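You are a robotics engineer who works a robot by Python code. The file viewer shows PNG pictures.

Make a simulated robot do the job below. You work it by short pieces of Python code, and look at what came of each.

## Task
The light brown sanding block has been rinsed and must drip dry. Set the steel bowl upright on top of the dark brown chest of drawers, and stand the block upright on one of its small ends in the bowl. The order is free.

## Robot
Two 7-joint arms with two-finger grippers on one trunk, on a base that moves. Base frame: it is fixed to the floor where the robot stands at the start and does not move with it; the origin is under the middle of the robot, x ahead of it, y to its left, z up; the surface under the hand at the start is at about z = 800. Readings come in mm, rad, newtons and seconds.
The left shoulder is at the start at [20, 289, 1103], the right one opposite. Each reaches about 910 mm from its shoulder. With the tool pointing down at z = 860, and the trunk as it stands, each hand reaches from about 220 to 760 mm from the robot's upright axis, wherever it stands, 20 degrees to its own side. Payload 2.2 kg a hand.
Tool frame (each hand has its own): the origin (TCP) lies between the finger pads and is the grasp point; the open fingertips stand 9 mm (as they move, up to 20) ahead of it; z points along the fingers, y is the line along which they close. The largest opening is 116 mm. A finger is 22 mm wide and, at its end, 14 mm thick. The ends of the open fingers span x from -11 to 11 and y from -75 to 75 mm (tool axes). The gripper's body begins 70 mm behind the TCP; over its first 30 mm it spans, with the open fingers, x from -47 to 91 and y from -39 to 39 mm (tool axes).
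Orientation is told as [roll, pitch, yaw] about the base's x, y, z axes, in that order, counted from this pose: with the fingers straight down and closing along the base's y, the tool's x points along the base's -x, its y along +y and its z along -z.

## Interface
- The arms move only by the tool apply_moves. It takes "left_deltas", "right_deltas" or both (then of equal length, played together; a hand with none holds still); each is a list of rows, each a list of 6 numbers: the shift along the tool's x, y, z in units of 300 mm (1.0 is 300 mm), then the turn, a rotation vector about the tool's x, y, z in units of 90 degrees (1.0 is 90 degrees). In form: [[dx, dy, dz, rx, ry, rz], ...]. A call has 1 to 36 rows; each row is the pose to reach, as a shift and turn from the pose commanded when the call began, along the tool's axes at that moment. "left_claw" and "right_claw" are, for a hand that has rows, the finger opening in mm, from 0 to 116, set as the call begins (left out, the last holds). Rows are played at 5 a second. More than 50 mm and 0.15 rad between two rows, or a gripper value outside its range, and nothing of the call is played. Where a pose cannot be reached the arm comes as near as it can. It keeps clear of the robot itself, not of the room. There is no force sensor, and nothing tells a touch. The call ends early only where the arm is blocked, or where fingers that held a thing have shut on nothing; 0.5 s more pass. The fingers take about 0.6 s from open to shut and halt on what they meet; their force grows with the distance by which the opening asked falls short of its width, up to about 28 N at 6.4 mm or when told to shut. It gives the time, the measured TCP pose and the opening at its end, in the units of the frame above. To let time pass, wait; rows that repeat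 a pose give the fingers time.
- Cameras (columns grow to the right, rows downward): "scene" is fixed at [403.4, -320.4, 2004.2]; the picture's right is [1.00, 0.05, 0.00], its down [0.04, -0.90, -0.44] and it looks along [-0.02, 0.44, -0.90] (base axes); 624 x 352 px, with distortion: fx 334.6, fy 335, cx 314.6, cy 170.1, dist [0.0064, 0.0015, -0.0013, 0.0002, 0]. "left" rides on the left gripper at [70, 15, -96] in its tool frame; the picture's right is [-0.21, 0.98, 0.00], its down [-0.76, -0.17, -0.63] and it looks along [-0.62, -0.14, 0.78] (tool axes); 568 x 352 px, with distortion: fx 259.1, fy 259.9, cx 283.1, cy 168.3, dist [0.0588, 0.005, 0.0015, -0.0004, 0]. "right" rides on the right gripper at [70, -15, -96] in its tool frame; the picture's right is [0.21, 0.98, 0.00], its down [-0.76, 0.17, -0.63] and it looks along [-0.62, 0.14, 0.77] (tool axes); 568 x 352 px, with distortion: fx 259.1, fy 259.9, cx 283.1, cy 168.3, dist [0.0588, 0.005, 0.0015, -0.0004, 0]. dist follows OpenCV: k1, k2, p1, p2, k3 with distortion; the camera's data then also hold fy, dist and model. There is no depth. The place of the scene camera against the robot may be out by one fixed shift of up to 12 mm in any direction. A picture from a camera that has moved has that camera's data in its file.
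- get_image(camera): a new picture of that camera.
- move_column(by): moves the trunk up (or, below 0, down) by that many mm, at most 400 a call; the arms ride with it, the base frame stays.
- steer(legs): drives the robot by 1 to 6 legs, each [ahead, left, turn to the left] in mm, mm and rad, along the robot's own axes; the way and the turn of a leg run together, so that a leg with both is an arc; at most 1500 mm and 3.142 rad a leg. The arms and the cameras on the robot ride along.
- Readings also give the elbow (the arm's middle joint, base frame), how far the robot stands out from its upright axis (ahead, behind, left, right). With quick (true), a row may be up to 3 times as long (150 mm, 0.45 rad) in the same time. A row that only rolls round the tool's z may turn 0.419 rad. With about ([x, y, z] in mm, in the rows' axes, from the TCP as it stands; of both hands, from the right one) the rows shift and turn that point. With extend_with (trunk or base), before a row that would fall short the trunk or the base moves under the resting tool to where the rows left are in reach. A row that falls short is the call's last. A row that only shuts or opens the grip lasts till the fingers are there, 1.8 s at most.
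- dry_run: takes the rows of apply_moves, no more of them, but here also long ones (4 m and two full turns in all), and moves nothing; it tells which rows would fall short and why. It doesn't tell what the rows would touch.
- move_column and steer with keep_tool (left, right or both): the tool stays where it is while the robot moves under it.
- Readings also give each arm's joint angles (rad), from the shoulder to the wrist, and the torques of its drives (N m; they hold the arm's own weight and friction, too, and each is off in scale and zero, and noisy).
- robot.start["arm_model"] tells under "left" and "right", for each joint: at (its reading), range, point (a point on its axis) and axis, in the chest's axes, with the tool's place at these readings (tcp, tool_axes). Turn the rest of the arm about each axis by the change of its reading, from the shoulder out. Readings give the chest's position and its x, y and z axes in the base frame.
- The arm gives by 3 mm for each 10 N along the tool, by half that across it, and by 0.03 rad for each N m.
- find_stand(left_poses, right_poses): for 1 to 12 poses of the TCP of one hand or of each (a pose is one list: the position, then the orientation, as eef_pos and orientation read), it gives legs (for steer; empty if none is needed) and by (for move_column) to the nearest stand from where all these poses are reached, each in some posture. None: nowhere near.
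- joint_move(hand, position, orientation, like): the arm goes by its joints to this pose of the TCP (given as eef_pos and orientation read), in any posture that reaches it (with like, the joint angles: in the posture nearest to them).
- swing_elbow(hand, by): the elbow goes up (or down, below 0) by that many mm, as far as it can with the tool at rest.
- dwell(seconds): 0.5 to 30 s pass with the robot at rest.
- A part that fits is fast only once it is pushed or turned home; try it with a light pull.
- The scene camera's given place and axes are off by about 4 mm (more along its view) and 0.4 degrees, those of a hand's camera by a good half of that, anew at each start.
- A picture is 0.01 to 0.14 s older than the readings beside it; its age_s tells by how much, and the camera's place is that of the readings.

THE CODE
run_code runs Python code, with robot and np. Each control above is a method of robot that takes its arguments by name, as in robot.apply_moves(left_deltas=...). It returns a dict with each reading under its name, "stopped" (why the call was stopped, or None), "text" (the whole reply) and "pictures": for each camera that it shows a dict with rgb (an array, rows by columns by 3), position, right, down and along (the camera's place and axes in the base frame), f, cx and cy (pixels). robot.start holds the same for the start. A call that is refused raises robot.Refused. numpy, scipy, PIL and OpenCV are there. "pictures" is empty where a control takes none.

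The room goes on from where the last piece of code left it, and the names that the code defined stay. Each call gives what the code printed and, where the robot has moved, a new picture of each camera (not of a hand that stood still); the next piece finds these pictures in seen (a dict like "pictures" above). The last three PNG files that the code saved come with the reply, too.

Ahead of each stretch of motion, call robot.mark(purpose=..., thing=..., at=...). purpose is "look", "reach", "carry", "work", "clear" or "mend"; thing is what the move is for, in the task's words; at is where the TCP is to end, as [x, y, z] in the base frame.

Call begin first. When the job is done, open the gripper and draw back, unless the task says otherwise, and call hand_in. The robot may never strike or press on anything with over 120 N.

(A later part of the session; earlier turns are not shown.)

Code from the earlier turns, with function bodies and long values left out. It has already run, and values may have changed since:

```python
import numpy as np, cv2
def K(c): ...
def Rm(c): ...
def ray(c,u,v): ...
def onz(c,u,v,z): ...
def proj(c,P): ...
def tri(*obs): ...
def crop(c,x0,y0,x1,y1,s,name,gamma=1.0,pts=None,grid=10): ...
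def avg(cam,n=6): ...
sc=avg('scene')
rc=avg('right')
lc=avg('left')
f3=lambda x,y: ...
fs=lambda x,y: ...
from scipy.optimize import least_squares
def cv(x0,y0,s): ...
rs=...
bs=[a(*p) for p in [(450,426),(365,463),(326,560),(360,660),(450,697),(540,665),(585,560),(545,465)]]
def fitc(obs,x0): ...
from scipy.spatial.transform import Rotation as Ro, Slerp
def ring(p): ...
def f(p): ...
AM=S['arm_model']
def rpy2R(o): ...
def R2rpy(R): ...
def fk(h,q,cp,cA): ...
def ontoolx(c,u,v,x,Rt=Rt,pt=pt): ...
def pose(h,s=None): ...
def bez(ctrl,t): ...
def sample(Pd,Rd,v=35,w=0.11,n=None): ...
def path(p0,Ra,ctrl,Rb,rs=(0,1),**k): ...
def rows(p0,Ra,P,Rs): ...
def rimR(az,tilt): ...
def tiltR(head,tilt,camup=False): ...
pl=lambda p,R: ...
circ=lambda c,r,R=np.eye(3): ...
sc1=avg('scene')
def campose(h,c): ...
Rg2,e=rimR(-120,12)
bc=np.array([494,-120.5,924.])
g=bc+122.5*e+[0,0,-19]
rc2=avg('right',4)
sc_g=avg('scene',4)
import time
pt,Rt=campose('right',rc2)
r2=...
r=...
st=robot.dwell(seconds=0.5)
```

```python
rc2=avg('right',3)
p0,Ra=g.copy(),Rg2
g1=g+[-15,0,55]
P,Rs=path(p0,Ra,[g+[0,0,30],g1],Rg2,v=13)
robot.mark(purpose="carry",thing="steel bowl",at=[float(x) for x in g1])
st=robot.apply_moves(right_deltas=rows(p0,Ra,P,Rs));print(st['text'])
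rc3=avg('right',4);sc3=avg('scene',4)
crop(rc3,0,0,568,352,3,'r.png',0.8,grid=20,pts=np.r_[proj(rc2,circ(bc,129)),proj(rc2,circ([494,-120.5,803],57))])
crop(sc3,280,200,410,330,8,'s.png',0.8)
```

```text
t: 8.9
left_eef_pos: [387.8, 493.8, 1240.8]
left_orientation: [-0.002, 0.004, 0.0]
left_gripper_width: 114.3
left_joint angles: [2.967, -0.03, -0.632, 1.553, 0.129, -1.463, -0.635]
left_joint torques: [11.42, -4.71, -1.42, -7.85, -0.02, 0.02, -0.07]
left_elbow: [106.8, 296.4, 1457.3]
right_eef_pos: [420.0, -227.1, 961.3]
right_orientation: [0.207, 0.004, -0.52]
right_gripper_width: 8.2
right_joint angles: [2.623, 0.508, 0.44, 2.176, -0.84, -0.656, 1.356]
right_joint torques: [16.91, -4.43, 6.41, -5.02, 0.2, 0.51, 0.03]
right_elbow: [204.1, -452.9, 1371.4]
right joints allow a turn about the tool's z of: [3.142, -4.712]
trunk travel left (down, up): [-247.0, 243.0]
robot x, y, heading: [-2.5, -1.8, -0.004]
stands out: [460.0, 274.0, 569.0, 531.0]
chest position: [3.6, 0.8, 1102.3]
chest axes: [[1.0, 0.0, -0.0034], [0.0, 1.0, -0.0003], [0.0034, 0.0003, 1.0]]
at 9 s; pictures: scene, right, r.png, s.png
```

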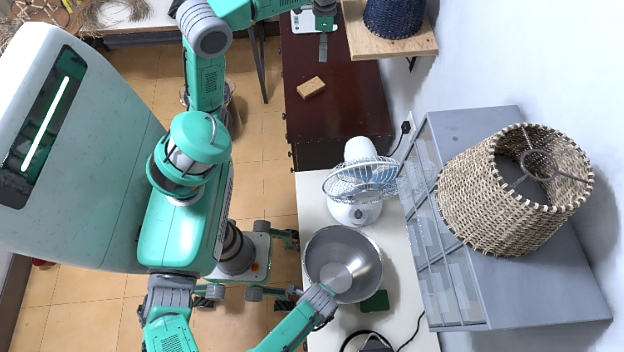

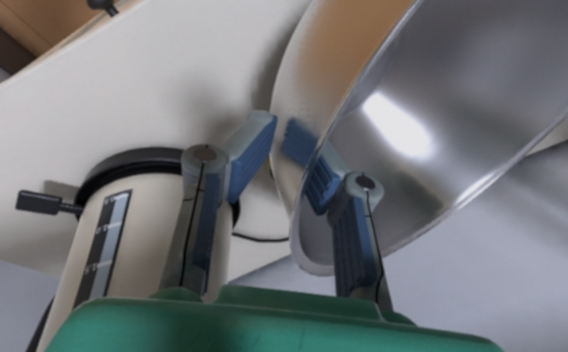

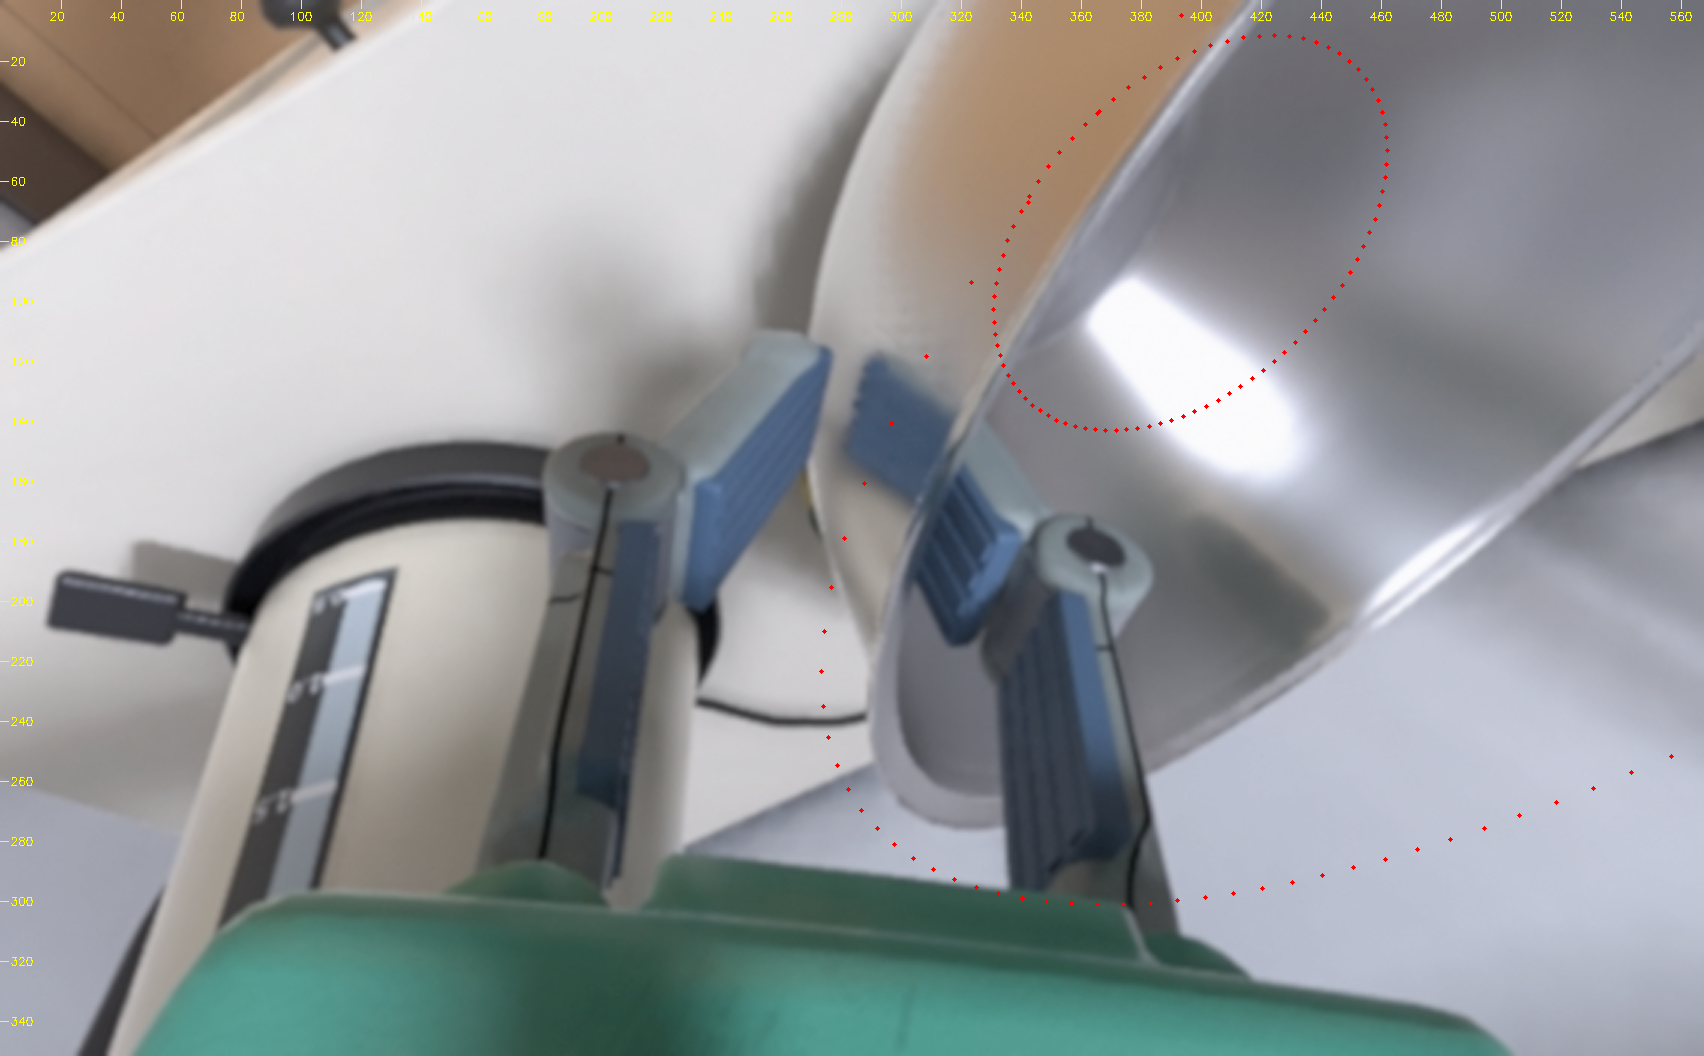

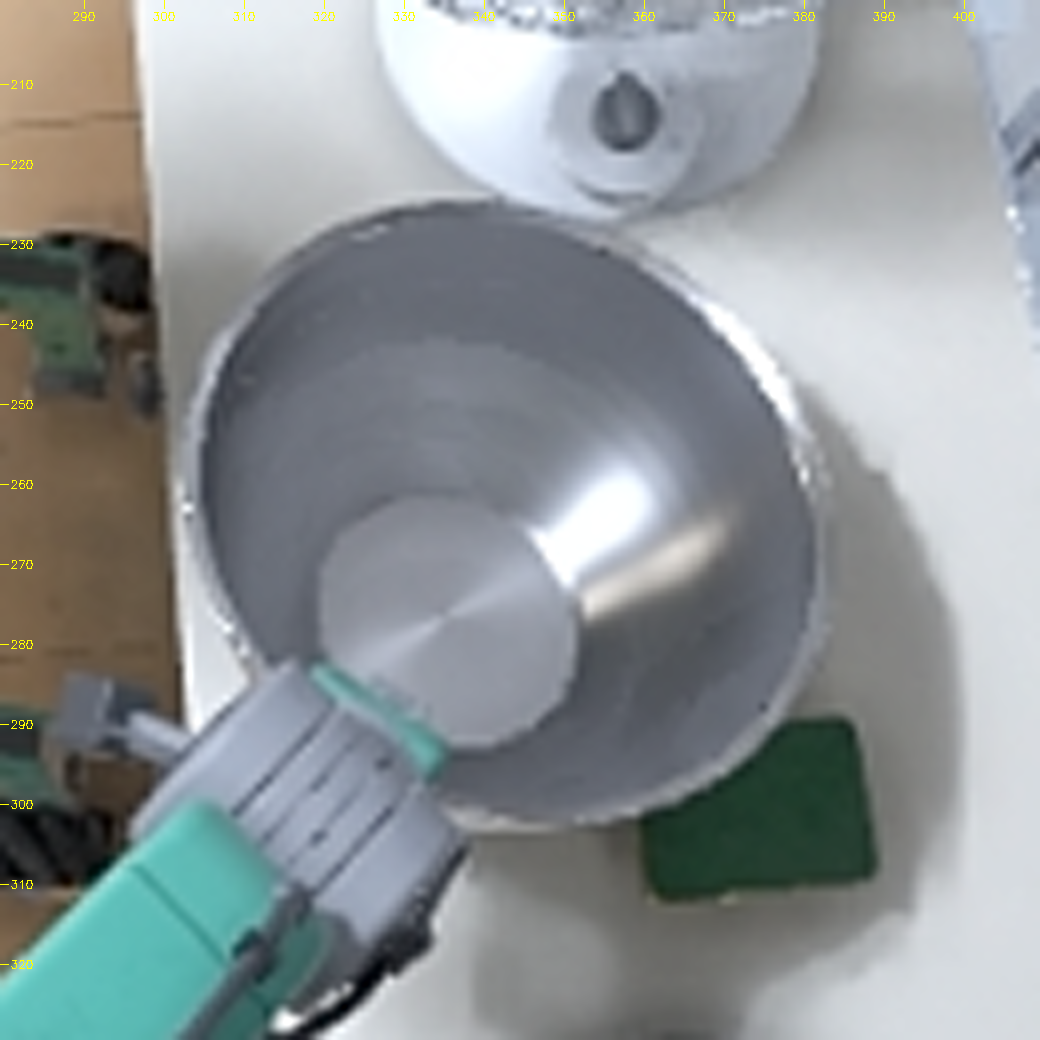

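```python
# calibrate scene camera (shift + small turn) on known points
def mod(c,p):
    c=dict(c);R=Ro.from_rotvec(p[3:6]).as_matrix()
    c['position']=c['position']+p[:3]
    for k in('right','down','along'): c[k]=R@c[k]
    return c
tt=np.linspace(0,2*np.pi,2000)
def circN(c,r,n):
    n=n/np.linalg.norm(n);a=np.cross(n,[0,1,0]);a/=np.linalg.norm(a);b=np.cross(n,a)
    return np.array(c)+r*(np.outer(np.cos(tt),a)+np.outer(np.sin(tt),b))
def cres(c,L,cen,r,n):
    Q=circN(cen,r,n);Q=Q[(Q-c['position'])@c['along']>15];U=proj(c,Q);o=[]
    for q in L:
        i=min(np.argmin(np.linalg.norm(U-q,axis=1)),len(U)-2);d=U[i+1]-U[i];d/=np.linalg.norm(d);w=np.array(q)-U[i];o.append(d[0]*w[1]-d[1]*w[0])
    return o
Z=np.array([0,0,1.])
def f(p):
    c=mod(sc,p)
    o=cres(c,rs,[493.5,-120.5,924.5],129.3,Z)+cres(c,bs,[493.5,-120.5,803],57,Z)
    o+=list(proj(c,[552.4,473.6,842])[0]-fs(548,736))+list(proj(c,[581.4,519.3,843])[0]-fs(590,683))+list(proj(c,[687.2,506.8,1120.8])[0]-fs(845,432))
    return np.r_[np.array(o)/0.7,p[:3]/7,p[3:]/0.006]
r=least_squares(f,np.zeros(6),x_scale=[1,1,1,.001,.001,.001]);scp=r.x;print(scp,r.fun)
def fitbowl(obs,x0):
    def f(p):
        n=np.array([p[3],p[4],1]);n/=np.linalg.norm(n);o=[]
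        for c,kind,L in obs:
            if kind=='rim': o+=cres(c,L,p[:3],129.3,n)
            elif kind=='bot': o+=cres(c,L,p[:3]-121.5*n,57,n)
            else: o+=list(2*(proj(c,p[:3]-121.5*n)[0]-L))
        return o
    r=least_squares(f,x0,x_scale=[1,1,1,.01,.01],diff_step=1e-4);p=r.x;n=np.array([p[3],p[4],1]);n/=np.linalg.norm(n)
    print('rim c',p[:3],'n',n,'tilt',np.degrees(np.arccos(n[2])),'az',np.degrees(np.arctan2(n[1],n[0])),'bottom',p[:3]-121.5*n,'low',circN(p[:3]-124*n,59,n)[:,2].min(),'res',np.round(r.fun,1))
    return p[:3],n
a=cv(280,200,8);c3=mod(sc3,scp)
o_s=[(c3,'rim',[a(*p) for p in[(470,198),(330,228),(225,330),(182,470),(205,590),(520,832),(650,808),(770,722),(826,560),(800,410),(720,295),(600,220)]]),(c3,'bot',[a(*p) for p in[(440,494),(350,535),(316,620),(480,748),(560,695),(581,620),(535,535)]]),(c3,'c',a(449,620))]
o_r=[(rc3,'rim',[f3(*p) for p in[(1228,10),(1130,150),(1030,305),(940,460),(885,600),(868,720),(900,805),(970,830),(1200,750),(1350,650),(1500,535),(1690,365)]])]
bcn,bn=fitbowl(o_s+o_r,[480,-120,945,.15,.25]);fitbowl(o_s,[480,-120,945,.15,.25]);fitbowl(o_r,[480,-120,945,.15,.25])
```

```text
[-5.095 -6.453  4.195  0.003  0.004  0.001] [ 0.459  1.39   1.312  0.103  0.297  0.56   1.995  1.088  0.516  0.167
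 -0.02   0.532 -0.503  0.21   1.388  1.576  0.87  -0.545 -1.297  0.109
 -0.387 -0.024  1.008  1.563  0.68   0.007  0.335 -0.148 -0.092 -2.884
 -0.728 -0.922  0.599  0.431  0.598  0.158]
rim c [ 475.465 -116.738  946.029] n [0.148 0.26  0.954] tilt 17.40020268734079 az 60.31017363110319 bottom [ 457.469 -148.302  830.089] low 810.0598206287274 res [ 0.2  0.3 -0.4  0.2  0.3  1.2 -0.1 -0.6 -1.1 -0.   0.7  0.7 -0.6 -1.1
  0.1  0.  -0.3  0.2 -0.4 -0.1 -1.4  0.9 -0.8 -1.3  0.5  0.6  0.1 -0.4
 -0.5  0.2 -0.1  0.6 -0. ]
rim c [ 474.264 -117.754  948.38 ] n [0.137 0.264 0.955] tilt 17.31129181466191 az 62.58128065791121 bottom [ 457.615 -149.846  832.383] low 812.4404777624122 res [ 0.4  0.4 -0.6 -0.3 -0.3  1.  -0.1 -0.6 -1.   0.1  0.9  0.9 -0.3 -0.8
  0.1 -0.3 -0.6  0.1 -0.2  0.1 -0.6]
rim c [ 475.243 -116.605  946.167] n [0.149 0.258 0.954] tilt 17.357487299074513 az 59.98721439675581 bottom [ 457.112 -147.992  830.2  ] low 810.2123668822626 res [ 1.  -0.7 -1.3  0.5  0.6  0.1 -0.2 -0.2  0.3 -0.1  0.4 -0.4]
at 9 s; pictures: none, as the robot has not moved
```

```python
pt,Rt=campose('right',rc3)
bT=Rt.T@(bcn-pt);nT=Rt.T@bn;print(bT,nT)
Q=(circN(bcn,129.3,bn)-pt)@Rt;print('rim in tool',Q[np.argmin(np.linalg.norm(Q,axis=1))])
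c1=mod(sc1,scp);a=cv(285,65,20)
blk=[a(*p) for p in[(228,440),(640,207),(815,392),(395,628)]]
for z in(866,869,872):
    Q=np.array([onz(c1,*p,z) for p in blk]);print(Q.mean(0),[round(np.linalg.norm(Q[i]-Q[i-1]),1) for i in range(4)],Q[2],Q[3],np.degrees(np.arctan2(*(Q[1]+Q[2]-Q[0]-Q[3])[1::-1])))
print(onz(c1,*a(400,703),842),onz(c1,*a(815,468),842))
print('chest front',onz(c1,*fs(60,100),842),onz(c1,*fs(103,790),842))
def ik(h,q,p,R,cp,cA,it=60):
    q=np.array(q,float);rg=np.array(AM[h]['range']);mid=rg.mean(1);hw=(rg[:,1]-rg[:,0])/2
    for k in range(it):
        p1,R1,_=fk(h,q,cp,cA);er=np.r_[(p-p1)/300,Ro.from_matrix(R@R1.T).as_rotvec()]
        if np.linalg.norm(er)<1e-3 and k>1: break
        J=np.zeros((6,7))
        for i in range(7):
            d=q.copy();d[i]+=1e-4;p2,R2,_=fk(h,d,cp,cA);J[:,i]=np.r_[(p2-p1)/300,Ro.from_matrix(R2@R1.T).as_rotvec()]/1e-4
        Ji=J.T@np.linalg.inv(J@J.T+1e-4*np.eye(6));x=(q-mid)/hw
        q=np.clip(q+Ji@er+(np.eye(7)-Ji@J)@(-0.08*x**5)*(k<2),rg[:,0],rg[:,1])
    return q,np.linalg.norm(er)
def chest(bx,by,th,z=1102): return np.array([bx,by,z]),Ro.from_euler('z',th).as_matrix().T
def follow(h,q,P,Rs,ch,show=4):
    for i,(p,R) in enumerate(zip(P,Rs.as_matrix())):
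        q,er=ik(h,q,p,R,*ch,it=12)
        if i%show==0 or i==len(P)-1 or er>.01: pts=fk(h,q,*ch)[2];print(i,p.round(),q.round(2),round(er,3),'el',pts[3].round(),'wr',pts[5].round())
    return q
ch=chest(-140,350,.13)
ql=st['left_joint angles'];pl0,Rl0,_=fk('left',ql,*ch)
Rb=tiltR(37.5,45);gb=np.array([305,612,865.])
P,Rs=path(pl0,Rl0,[gb-170*Rb[:,2],gb],Rb);q1=follow('left',ql,P,Rs,ch)
for hp in (100,130,160):
    print(hp);Rq=tiltR(hp+180,45,True);gq=np.array([505,555,937.])
    P,Rs=path(gb,Rb,[gb+[-20,0,300],gq+[-30,30,250],gq],Rq,rs=(.1,.7));follow('left',q1,P,Rs,ch,5)
```

```text
[  5.095 118.197  38.458] [ 0.004  0.489 -0.872]
rim in tool [ -0.093   5.497 -24.711]
[332.111 639.253 866.   ] [np.float64(62.7), np.float64(110.2), np.float64(64.2), np.float64(110.4)] [395.596 648.308 866.   ] [308.297 580.683 866.   ] 38.16425605660034
[332.285 636.716 869.   ] [np.float64(62.5), np.float64(110.0), np.float64(64.1), np.float64(110.1)] [395.604 645.747 869.   ] [308.533 578.3   869.   ] 38.164256056600394
[332.459 634.179 872.   ] [np.float64(62.3), np.float64(109.7), np.float64(63.9), np.float64(109.8)] [395.611 643.186 872.   ] [308.77  575.917 872.   ] 38.16425605660031
[308.691 579.645 842.   ] [396.229 647.562 842.   ]
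chest front [ 153.692 1088.383  842.   ] [245.157 415.881 842.   ]
0 [ 173.  878. 1242.] [ 2.97 -0.06 -0.64  1.59  0.15 -1.44 -0.64] 0.0 el [ -74.  644. 1459.] wr [ 171.  877. 1450.]
1 [ 176.  857. 1226.] [ 2.97 -0.12 -0.64  1.68  0.22 -1.37 -0.64] 0.01 el [ -71.  620. 1458.] wr [ 170.  854. 1432.]
2 [ 179.  830. 1205.] [ 2.97 -0.22 -0.64  1.79  0.31 -1.29 -0.65] 0.017 el [ -67.  587. 1454.] wr [ 168.  824. 1409.]
3 [ 183.  803. 1183.] [ 2.97 -0.31 -0.63  1.9   0.4  -1.21 -0.66] 0.018 el [ -64.  555. 1447.] wr [ 166.  794. 1386.]
4 [ 187.  777. 1160.] [ 2.97 -0.39 -0.6   1.99  0.5  -1.14 -0.66] 0.02 el [ -61.  524. 1437.] wr [ 163.  764. 1362.]
5 [ 192.  751. 1137.] [ 2.97 -0.4  -0.52  2.08  0.55 -1.04 -0.61] 0.083 el [ -59.  519. 1435.] wr [ 167.  744. 1324.]
6 [ 197.  726. 1114.] [ 2.97 -0.4  -0.4   2.16  0.57 -0.92 -0.53] 0.146 el [ -58.  516. 1433.] wr [ 170.  717. 1286.]
7 [ 204.  701. 1089.] [ 2.97 -0.4  -0.28  2.23  0.59 -0.79 -0.43] 0.19 el [ -56.  513. 1432.] wr [ 171.  686. 1252.]
8 [ 210.  678. 1064.] [ 2.97 -0.4  -0.15  2.28  0.6  -0.64 -0.32] 0.202 el [ -55.  510. 1430.] wr [ 168.  654. 1222.]
9 [ 218.  656. 1038.] [ 2.97 -0.4  -0.03  2.32  0.59 -0.49 -0.19] 0.172 el [ -55.  506. 1429.] wr [ 164.  624. 1200.]
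10 [ 228.  637. 1010.] [ 2.97 -0.4   0.07  2.34  0.58 -0.33 -0.05] 0.097 el [ -55.  503. 1427.] wr [ 159.  597. 1184.]
11 [239. 620. 982.] [ 2.96 -0.4   0.15  2.35  0.56 -0.18  0.1 ] 0.058 el [ -52.  501. 1426.] wr [ 157.  576. 1172.]
12 [252. 607. 952.] [ 2.88 -0.4   0.2   2.33  0.59 -0.05  0.22] 0.13 el [ -27.  503. 1417.] wr [ 163.  563. 1144.]
13 [268. 600. 922.] [ 2.77 -0.4   0.21  2.3   0.77  0.09  0.16] 0.205 el [   5.  507. 1403.] wr [ 173.  556. 1115.]
14 [286. 601. 892.] [ 2.59 -0.4   0.28  2.25  1.15  0.41 -0.2 ] 0.066 el [  57.  512. 1370.] wr [ 179.  529. 1056.]
16 [305. 612. 865.] [ 2.41 -0.34  0.31  2.19  1.12  0.67 -0.19] 0.0 el [ 103.  538. 1338.] wr [ 189.  523. 1012.]
100
0 [304. 612. 874.] [ 2.42 -0.29  0.34  2.19  1.15  0.7  -0.24] 0.0 el [ 101.  553. 1345.] wr [ 188.  523. 1021.]
5 [ 314.  609. 1009.] [ 2.68  0.1   0.5   2.1   1.82  0.73 -1.  ] 0.0 el [  21.  679. 1418.] wr [ 223.  545. 1184.]
10 [ 351.  602. 1085.] [ 2.53  0.44  0.76  1.75  2.25  1.06 -1.25] 0.0 el [  34.  796. 1368.] wr [ 302.  607. 1286.]
15 [ 401.  591. 1109.] [ 2.26  0.55  1.01  1.43  2.47  1.19 -1.18] 0.0 el [  77.  835. 1297.] wr [ 375.  677. 1296.]
20 [ 463.  575. 1067.] [ 1.91  0.56  1.26  1.2   2.57  1.13 -1.09] 0.0 el [ 123.  843. 1205.] wr [ 437.  720. 1214.]
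25 [505. 555. 937.] [ 1.62  0.45  1.4   1.01  2.42  1.08 -1.2 ] 0.0 el [ 161.  808. 1116.] wr [ 479.  700. 1084.]
130
0 [304. 612. 874.] [ 2.42 -0.29  0.34  2.19  1.14  0.7  -0.24] 0.0 el [ 101.  553. 1345.] wr [ 188.  523. 1020.]
5 [ 312.  610. 1000.] [ 2.68  0.05  0.49  2.14  1.7   0.72 -0.81] 0.0 el [  24.  664. 1418.] wr [ 213.  538. 1168.]
10 [ 341.  604. 1072.] [ 2.62  0.38  0.68  1.9   2.07  0.93 -0.93] 0.0 el [  17.  775. 1391.] wr [ 265.  584. 1264.]
15 [ 382.  596. 1106.] [ 2.46  0.54  0.85  1.7   2.23  0.97 -0.76] 0.0 el [  37.  828. 1344.] wr [ 311.  638. 1297.]
20 [ 426.  585. 1102.] [ 2.27  0.64  1.    1.61  2.29  0.81 -0.49] 0.0 el [  59.  862. 1289.] wr [ 343.  681. 1266.]
25 [ 492.  564. 1003.] [ 1.96  0.58  1.09  1.47  2.22  0.6  -0.41] 0.0 el [ 115.  851. 1211.] wr [ 397.  676. 1150.]
28 [505. 555. 937.] [ 1.81  0.55  1.12  1.42  2.14  0.54 -0.42] 0.0 el [ 134.  841. 1170.] wr [ 411.  668. 1084.]
160
0 [304. 612. 874.] [ 2.42 -0.29  0.34  2.19  1.14  0.7  -0.24] 0.0 el [ 101.  553. 1345.] wr [ 188.  523. 1020.]
5 [311. 610. 993.] [ 2.67  0.02  0.49  2.17  1.6   0.74 -0.65] 0.0 el [  29.  651. 1416.] wr [ 205.  532. 1154.]
10 [ 334.  605. 1061.] [ 2.67  0.29  0.63  2.01  1.88  0.87 -0.62] 0.0 el [  11.  744. 1408.] wr [ 240.  561. 1240.]
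15 [ 367.  599. 1099.] [ 2.59  0.44  0.74  1.86  1.99  0.89 -0.35] 0.0 el [  17.  794. 1382.] wr [ 270.  594. 1282.]
20 [ 405.  590. 1108.] [2.5  0.51 0.8  1.79 1.96 0.77 0.07] 0.0 el [  30.  819. 1356.] wr [ 293.  621. 1280.]
25 [ 444.  581. 1089.] [2.45 0.49 0.74 1.8  1.76 0.5  0.71] 0.0 el [  47.  818. 1343.] wr [ 307.  631. 1237.]
30 [504. 556. 945.] [2.15 0.31 0.65 1.62 1.29 0.3  1.16] 0.0 el [ 133.  768. 1276.] wr [ 366.  606. 1092.]
31 [505. 555. 937.] [2.12 0.31 0.66 1.62 1.25 0.31 1.19] 0.0 el [ 137.  769. 1268.] wr [ 367.  605. 1084.]
at 9 s; pictures: none, as the robot has not moved
```

```python
def levelR(az):
    R,_=rimR(az,29.3);n=R@nT;ax=np.cross(n,Z);return Ro.from_rotvec(ax).as_matrix()@R
def bowlpath(p0,Ra,ctrl,Rb,rs=(0,1),**k):
    t=np.linspace(0,1,300);C=bez([p0+Ra@bT]+list(ctrl),t)
    x=np.clip((t-rs[0])/(rs[1]-rs[0]),0,1);Rd=Slerp([0,1],Ro.from_matrix([Ra,Rb]))(x)
    return sample(C-Rd.apply(bT),Rd,**k)
p0,Ra=pt,Rg2
Rc=levelR(-97)
P,Rs=bowlpath(p0,Ra,[[450,-135,1015],[325,-195,1025]],Rc,v=18,w=.06)
for p,R in zip(P,Rs.as_matrix()): c=p+R@bT;n=R@nT;print(p.round(),c.round(),circN(c-124*n,59,n)[:,2].min().round())
rw=rows(p0,Ra,P,Rs);d=robot.dry_run(right_deltas=rw)['text'];print(d)
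if 'every row' in d:
    robot.mark(purpose="carry",thing="steel bowl",at=[float(x) for x in P[-1]])
    st=robot.apply_moves(right_deltas=rw);print(st['text'])
    rc4=avg('right',3)
    crop(rc4,0,0,568,352,2,'r.png',0.8,grid=20,pts=proj(rc3,circN(bcn,129.3,bn)[::20]))
```

```text
[ 418. -228.  962.] [ 474. -118.  950.] 814.0
[ 416. -234.  970.] [ 469. -121.  961.] 826.0
[ 412. -242.  979.] [ 459. -127.  974.] 840.0
[ 405. -251.  986.] [ 447. -134.  986.] 852.0
[ 396. -260.  992.] [ 433. -141.  996.] 864.0
[ 384. -270.  997.] [ 416. -150. 1005.] 874.0
[ 371. -280. 1000.] [ 398. -159. 1012.] 882.0
[ 358. -290. 1001.] [ 380. -168. 1017.] 889.0
[ 344. -299. 1002.] [ 361. -177. 1020.] 894.0
[ 329. -308. 1002.] [ 343. -186. 1023.] 898.0
[ 319. -314. 1001.] [ 330. -193. 1025.] 900.0
[ 315. -317. 1001.] [ 325. -195. 1025.] 901.0
every row is in reach
t: 11.8
left_eef_pos: [385.1, 491.7, 1243.1]
left_orientation: [0.0, 0.004, 0.0]
left_gripper_width: 114.3
left_joint angles: [2.964, -0.026, -0.632, 1.548, 0.129, -1.464, -0.635]
left_joint torques: [11.52, -4.67, -1.41, -8.05, -0.05, 0.03, -0.04]
left_elbow: [108.2, 297.9, 1456.3]
right_eef_pos: [316.1, -317.7, 999.7]
right_orientation: [0.507, 0.001, -0.126]
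right_gripper_width: 8.2
right_joint angles: [2.901, 1.466, 0.48, 2.381, -1.04, -1.237, 0.946]
right_joint torques: [10.39, -13.8, 8.66, -2.37, 0.94, 0.86, 0.07]
right_elbow: [59.9, -650.1, 1147.9]
right joints allow a turn about the tool's z of: [2.094, -3.84]
trunk travel left (down, up): [-247.0, 243.0]
robot x, y, heading: [-2.5, -1.8, -0.004]
stands out: [441.0, 274.0, 567.0, 725.0]
chest position: [2.6, -1.6, 1101.3]
chest axes: [[1.0, 0.0, -0.0027], [0.0, 1.0, 0.0015], [0.0027, -0.0015, 1.0]]
at 12 s; pictures: scene, right, r.png
```

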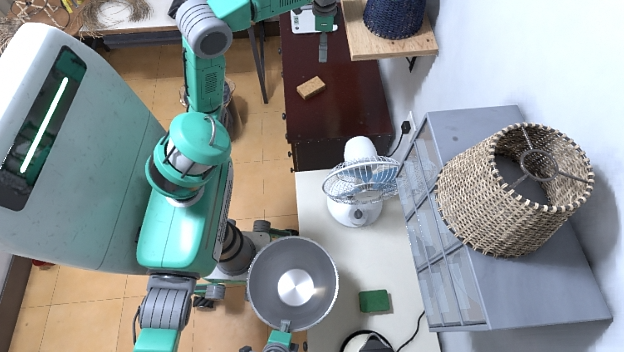

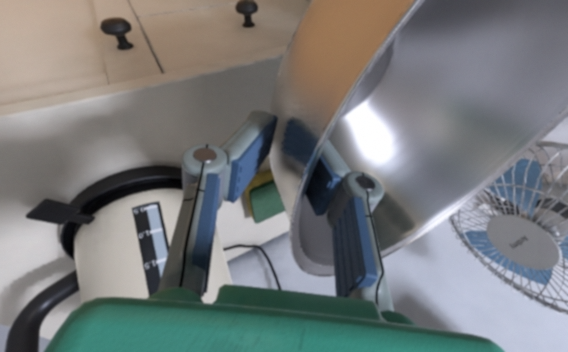

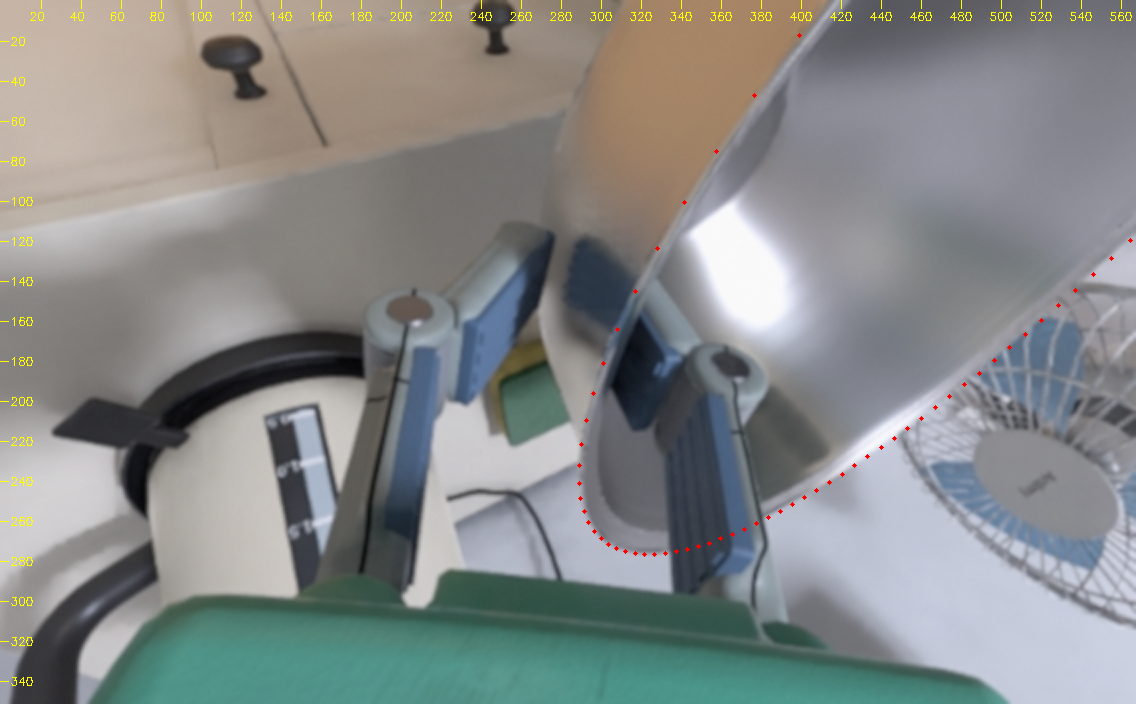

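```python
pe=np.r_[np.array([-185,280])+Ro.from_euler('z',.13).apply([316,-318,0])[:2],1000]
robot.mark(purpose="carry",thing="steel bowl",at=[float(x) for x in pe])
st=robot.steer(legs=[[-167,291,0.13]]);print(st['text'])
rc5=avg('right',3);lc5=avg('left',4);sc5=avg('scene',4)
crop(rc5,0,0,568,352,2,'r.png',0.8,grid=20,pts=proj(rc3,circN(bcn,129.3,bn)[::20]))
crop(lc5,0,0,568,352,3,'l.png',0.8,grid=20)
```

```text
t: 14.6
left_eef_pos: [130.8, 817.5, 1242.9]
left_orientation: [-0.001, 0.0, 0.132]
left_gripper_width: 114.3
left_joint angles: [2.964, -0.028, -0.632, 1.55, 0.129, -1.464, -0.635]
left_joint torques: [11.23, -4.77, -1.35, -8.03, -0.04, -0.02, -0.09]
left_elbow: [-119.7, 588.0, 1455.7]
right_eef_pos: [167.8, 4.8, 1001.4]
right_orientation: [0.512, 0.004, 0.007]
right_gripper_width: 8.2
right_joint angles: [2.902, 1.471, 0.48, 2.377, -1.037, -1.241, 0.942]
right_joint torques: [9.52, -13.65, 9.05, -2.18, 0.95, 0.8, 0.09]
right_elbow: [-43.3, -356.3, 1145.2]
trunk travel left (down, up): [-246.0, 244.0]
robot x, y, heading: [-188.2, 278.2, 0.135]
stands out: [441.0, 293.0, 568.0, 725.0]
chest position: [-185.0, 278.5, 1101.6]
chest axes: [[0.9913, 0.1319, -0.0026], [-0.1319, 0.9913, 0.001], [0.0027, -0.0007, 1.0]]
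at 15 s; pictures: scene, right, left, r.png, l.png
```

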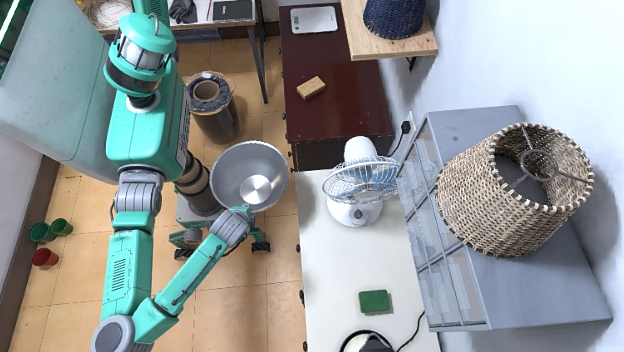

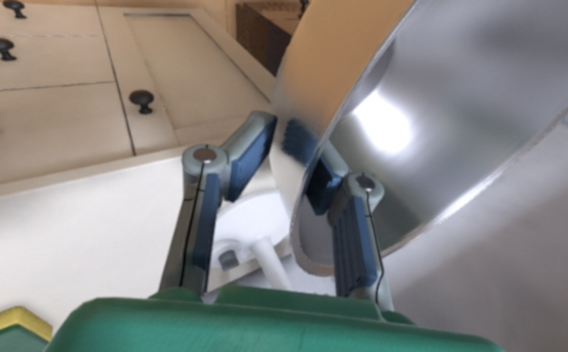

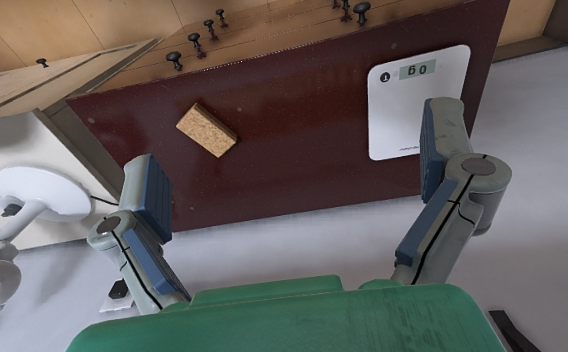

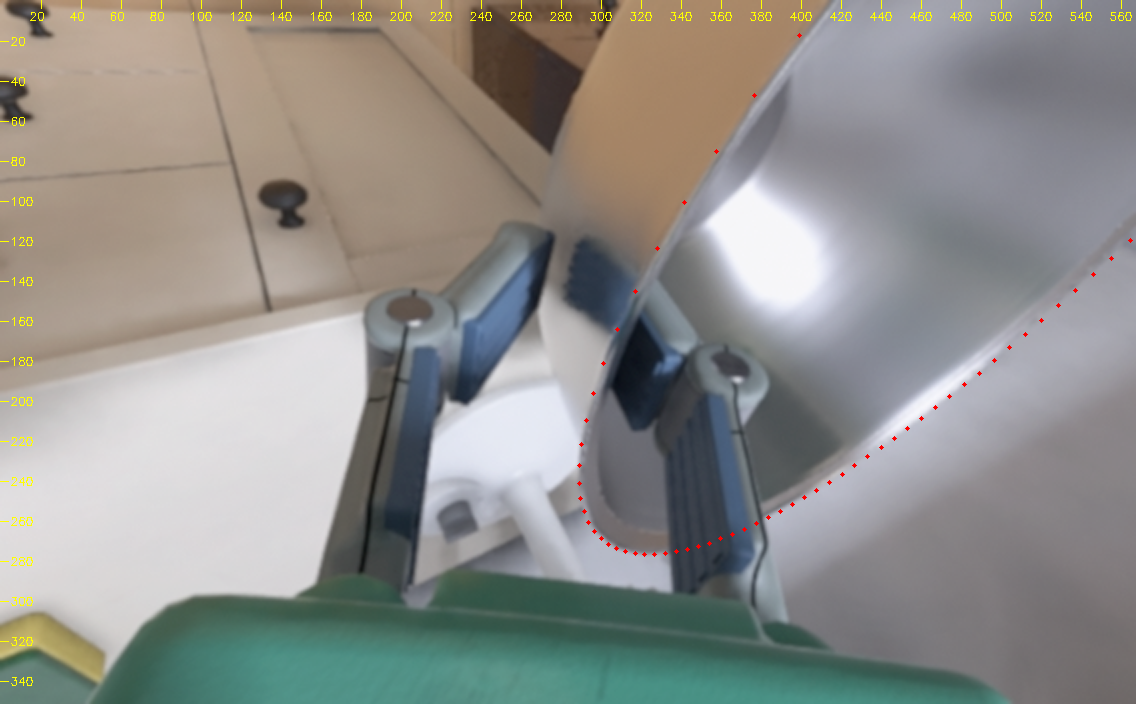

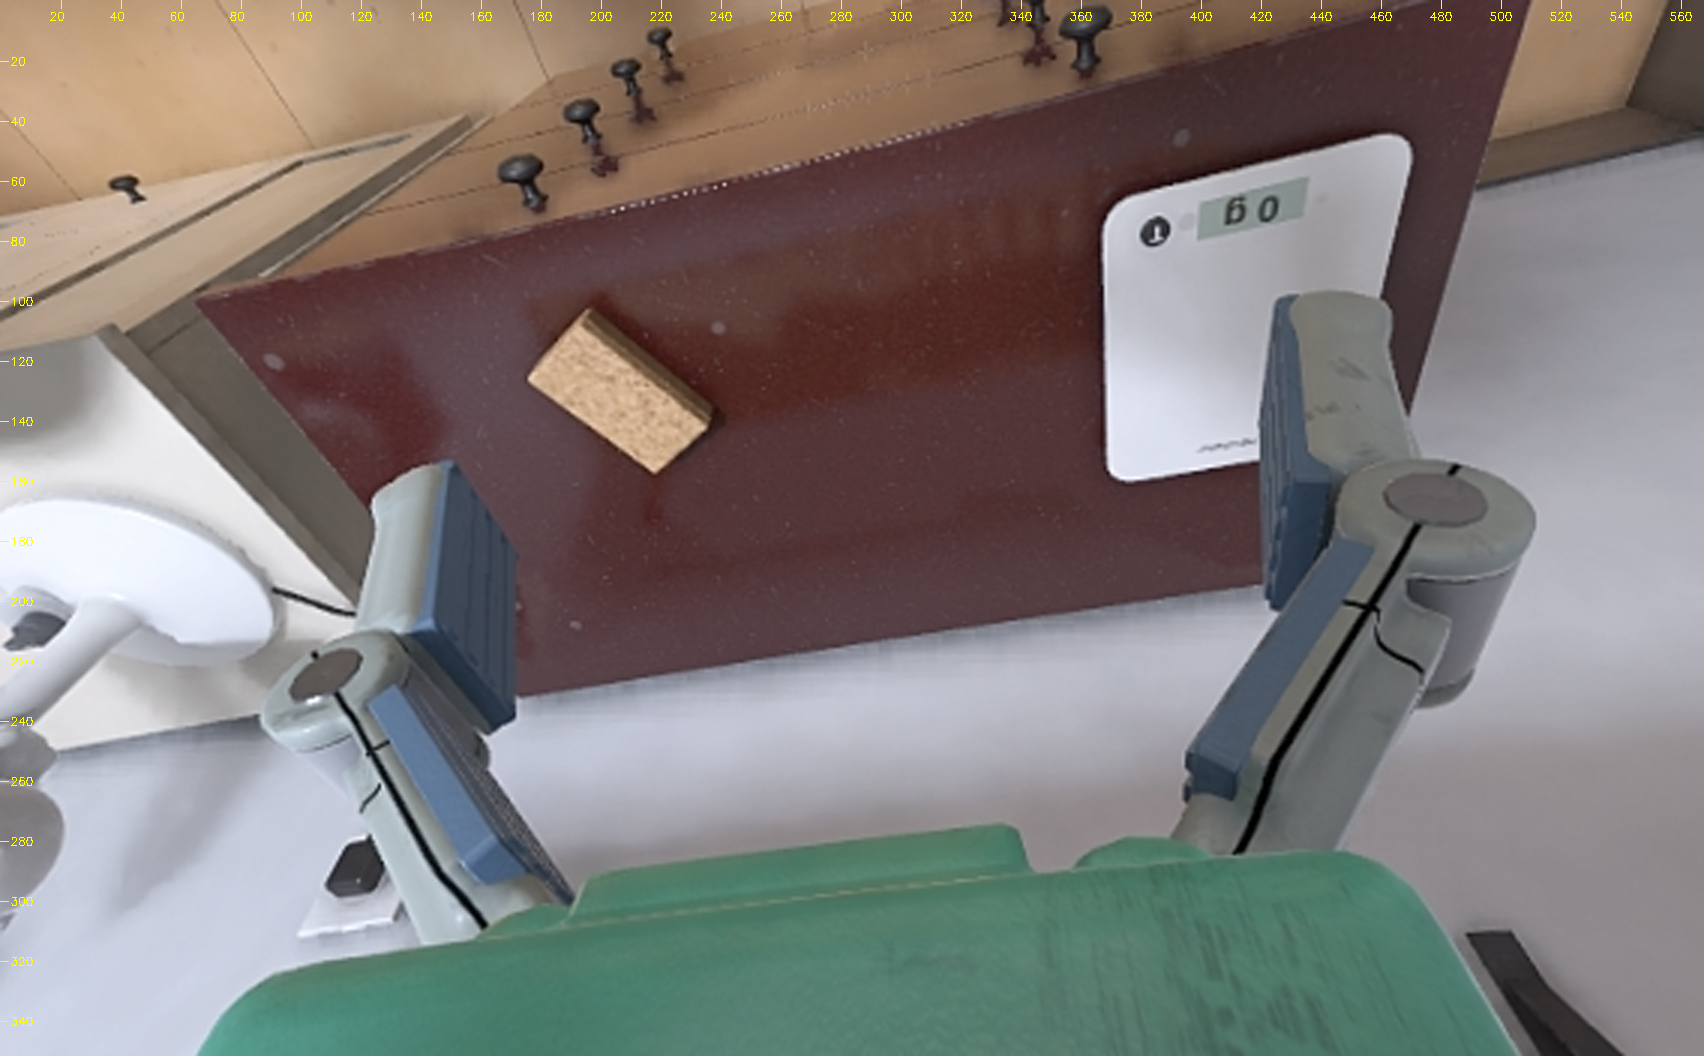

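```python
c5=mod(sc5,scp);a=cv(285,65,20)
print('spot2',tri((lc,*f3(947,344)),(rc,*f3(1429,481)),(lc5,*f3(575,625))))
print('spot3',tri((c1,*a(365,237)),(lc5,*f3(718,328))))
lb=[f3(*p) for p in[(585,314),(709,428),(655,475),(526,378)]]
for p,q in zip(blk,lb): print(tri((c1,*p),(lc5,*q)))
print('chest',[onz(lc5,*f3(*p),842) for p in[(195,298),(960,123),(520,697),(1250,585)]])
print('motor',tri((c5,358,136),(lc5,*f3(64,835))))
r5=[((x+.5)/2-.5,(y+.5)/2-.5) for x,y in[(818,6),(753,100),(686,203),(626,306),(590,400),(579,480),(600,536),(647,552),(800,494),(900,425),(1000,343),(1126,227)]]
bc5,bn5=fitbowl([(rc5,'rim',r5)],[165,130,1025,0.01,0.01])
pt,Rt=campose('right',rc5);bT=Rt.T@(bc5-pt);nT=Rt.T@bn5;print(bT,nT)
BT=np.array([497,548,842+124.])
Rp=levelR(-128)
p0,Ra=pt,Rt
P,Rs=bowlpath(p0,Ra,[[220,400,1030],BT+[-60,-30,70],BT+[0,0,22]],Rp,rs=(0,.8),v=30,w=.07)
for p,R in zip(P,Rs.as_matrix()): c=p+R@bT;n=R@nT;print(p.round(),c.round(),circN(c-124*n,59,n)[:,2].min().round(),[round(np.linalg.norm(c[:2]-q)-130) for q in([400,80],[410,125],[462,255])])
rw=rows(p0,Ra,P,Rs);print(robot.dry_run(right_deltas=rw)['text'])
```

```text
spot2 (array([582.058, 519.942, 842.44 ]), [array([ 0.2, -0.4]), array([-0.3,  0.6]), array([-0.2, -0.2])])
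spot3 (array([294.826, 709.629, 842.403]), [array([ 0.4, -0.2]), array([-0.5, -0.8])])
(array([269.373, 631.127, 864.528]), [array([ 0.1, -0. ]), array([-0.1, -0.2])])
(array([357.004, 694.825, 871.583]), [array([ 0.3, -0.2]), array([-0.5, -0.7])])
(array([396.622, 645.908, 870.019]), [array([ 0.2, -0.2]), array([-0.3, -0.5])])
(array([309.404, 578.934, 868.985]), [array([ 0.2, -0.1]), array([-0.3, -0.4])])
chest [array([251.627, 375.775, 842.   ]), array([181.779, 876.716, 842.   ]), array([681.997, 433.793, 842.   ]), array([ 582.158, 1132.737,  842.   ])]
motor (array([ 514.342,  273.169, 1056.304]), [array([ 0.7, -0.5]), array([-1. , -1.1])])
rim c [ 160.93   127.814 1021.683] n [-0.003  0.01   1.   ] tilt 0.6116068399934782 az 107.66784097032256 bottom [161.324 126.578 900.189] low 897.0598555785033 res [ 1.  -1.  -1.1  0.8  0.6 -0.1 -0.2 -0.   0.2  0.2 -0.  -0.1]
[  4.471 118.017  40.761] [ 0.007  0.499 -0.867]
[ 167.   12. 1000.] [ 163.  135. 1022.] 897.0 [114, 118, 192]
[ 170.   35. 1000.] [ 168.  158. 1023.] 898.0 [114, 114, 180]
[ 174.   64. 1001.] [ 177.  187. 1024.] 899.0 [117, 111, 163]
[ 181.   93. 1002.] [ 187.  216. 1024.] 900.0 [123, 111, 147]
[ 188.  122. 1003.] [ 199.  245. 1025.] 901.0 [130, 112, 133]
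[ 197.  151. 1003.] [ 213.  273. 1026.] 902.0 [139, 117, 120]
[ 208.  179. 1004.] [ 228.  300. 1027.] 902.0 [150, 123, 109]
[ 220.  206. 1004.] [ 244.  327. 1027.] 903.0 [162, 131, 99]
[ 233.  233. 1004.] [ 262.  353. 1027.] 903.0 [175, 141, 92]
[ 247.  259. 1004.] [ 281.  377. 1027.] 903.0 [190, 153, 88]
[ 263.  285. 1004.] [ 302.  401. 1027.] 903.0 [206, 167, 87]
[ 280.  310. 1003.] [ 324.  424. 1026.] 902.0 [223, 181, 88]
[ 298.  334. 1002.] [ 347.  446. 1025.] 901.0 [240, 197, 93]
[ 316.  357. 1000.] [ 371.  467. 1023.] 899.0 [258, 214, 100]
[336. 380. 997.] [ 396.  486. 1020.] 896.0 [276, 232, 110]
[356. 401. 992.] [ 422.  505. 1016.] 892.0 [295, 250, 123]
[376. 422. 986.] [ 449.  521. 1010.] 886.0 [314, 268, 137]
[401. 436. 978.] [ 473.  536. 1001.] 877.0 [331, 285, 151]
[419. 446. 968.] [491. 545. 992.] 868.0 [344, 298, 162]
[425. 449. 964.] [497. 548. 988.] 864.0 [348, 302, 165]
every row is in reach
at 15 s; pictures: scene
```

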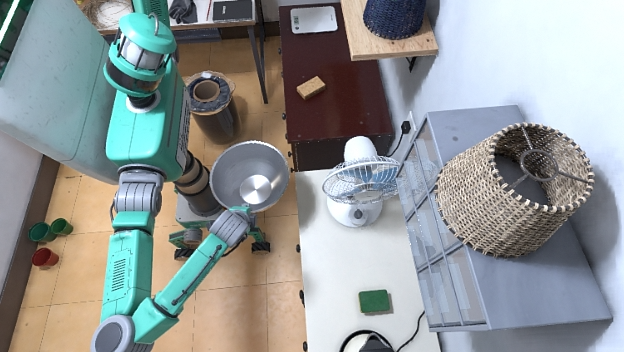

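```python
def sample(Pd,Rd,v=35,w=0.11,n=None,eo=2.0):
    dp=np.linalg.norm(np.diff(Pd,axis=0),axis=1);dr=(Rd[:-1].inv()*Rd[1:]).magnitude()
    s=np.r_[0,np.cumsum(np.maximum(dp/v,dr/w)+1e-9)]
    if n is None: n=min(36,max(3,int(np.ceil(s[-1]+1+eo/2))))
    k=np.arange(n)+.5;sp=np.minimum(1,np.minimum(k/2.0,(n-k)/eo));u=np.clip(np.cumsum(sp)/sp.sum()*s[-1],0,s[-1])
    return np.array([np.interp(u,s,Pd[:,i]) for i in range(3)]).T,Slerp(s,Rd)(u)
P,Rs=bowlpath(p0,Ra,[[220,400,1030],BT+[-40,-20,65],BT+[0,0,60],BT],Rp,rs=(0,.65),v=30,w=.07,eo=5)
for p,R in list(zip(P,Rs.as_matrix()))[-9:]: c=p+R@bT;n=R@nT;print(p.round(),c.round(),circN(c-124*n,59,n)[:,2].min().round())
print(min(np.linalg.norm((p+R@bT)[:2]-[462,255])-130 for p,R in zip(P,Rs.as_matrix())))
rw=rows(p0,Ra,P,Rs);d=robot.dry_run(right_deltas=rw)['text'];print(d)
if 'every row' in d:
    robot.mark(purpose="carry",thing="steel bowl",at=[float(x) for x in P[-1]])
    st=robot.apply_moves(right_deltas=rw);print(st['text']);pr_cmd=P[-1]
    rc6=avg('right',3);lc6=avg('left',3)
    crop(rc6,0,0,568,352,2,'r.png',0.8,grid=20,pts=proj(rc5,circN(bc5,129.3,bn5)[::20]))
    crop(lc6,60,80,340,320,5,'l.png',0.8,grid=20,pts=proj(lc6,circN(BT,129.3,Z)[::30]))
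```

```text
[ 333.  365. 1002.] [ 389.  475. 1025.] 901.0
[ 351.  387. 1000.] [ 413.  494. 1023.] 899.0
[369. 409. 996.] [ 437.  511. 1020.] 896.0
[387. 427. 991.] [ 459.  526. 1014.] 890.0
[408. 439. 981.] [ 480.  538. 1005.] 881.0
[420. 446. 967.] [492. 545. 991.] 867.0
[424. 448. 954.] [496. 548. 977.] 853.0
[425. 449. 945.] [497. 548. 969.] 845.0
[425. 449. 942.] [497. 548. 966.] 842.0
81.11210252193243
every row is in reach
t: 19.6
left_eef_pos: [130.1, 819.7, 1242.9]
left_orientation: [-0.003, 0.0, 0.132]
left_gripper_width: 114.3
left_joint angles: [2.971, -0.033, -0.632, 1.555, 0.129, -1.466, -0.634]
left_joint torques: [11.39, -4.24, -1.31, -7.81, 0.01, 0.07, -0.07]
left_elbow: [-121.5, 582.2, 1460.2]
right_eef_pos: [426.1, 450.0, 944.9]
right_orientation: [0.521, 0.009, -0.661]
right_gripper_width: 8.3
right_joint angles: [2.063, -0.122, 0.81, 1.201, -0.84, -0.6, 1.789]
right_joint torques: [26.05, 5.13, 7.12, -7.88, -0.05, 1.21, 0.03]
right_elbow: [186.6, 103.5, 1251.8]
right joints allow a turn about the tool's z of: [1.571, -4.887]
trunk travel left (down, up): [-246.0, 244.0]
robot x, y, heading: [-188.1, 277.7, 0.135]
stands out: [655.0, 293.0, 570.0, 350.0]
chest position: [-182.9, 280.9, 1101.5]
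chest axes: [[0.9913, 0.1319, -0.0044], [-0.1319, 0.9913, -0.0023], [0.0041, 0.0029, 1.0]]
at 20 s; pictures: scene, right, r.png, l.png
```

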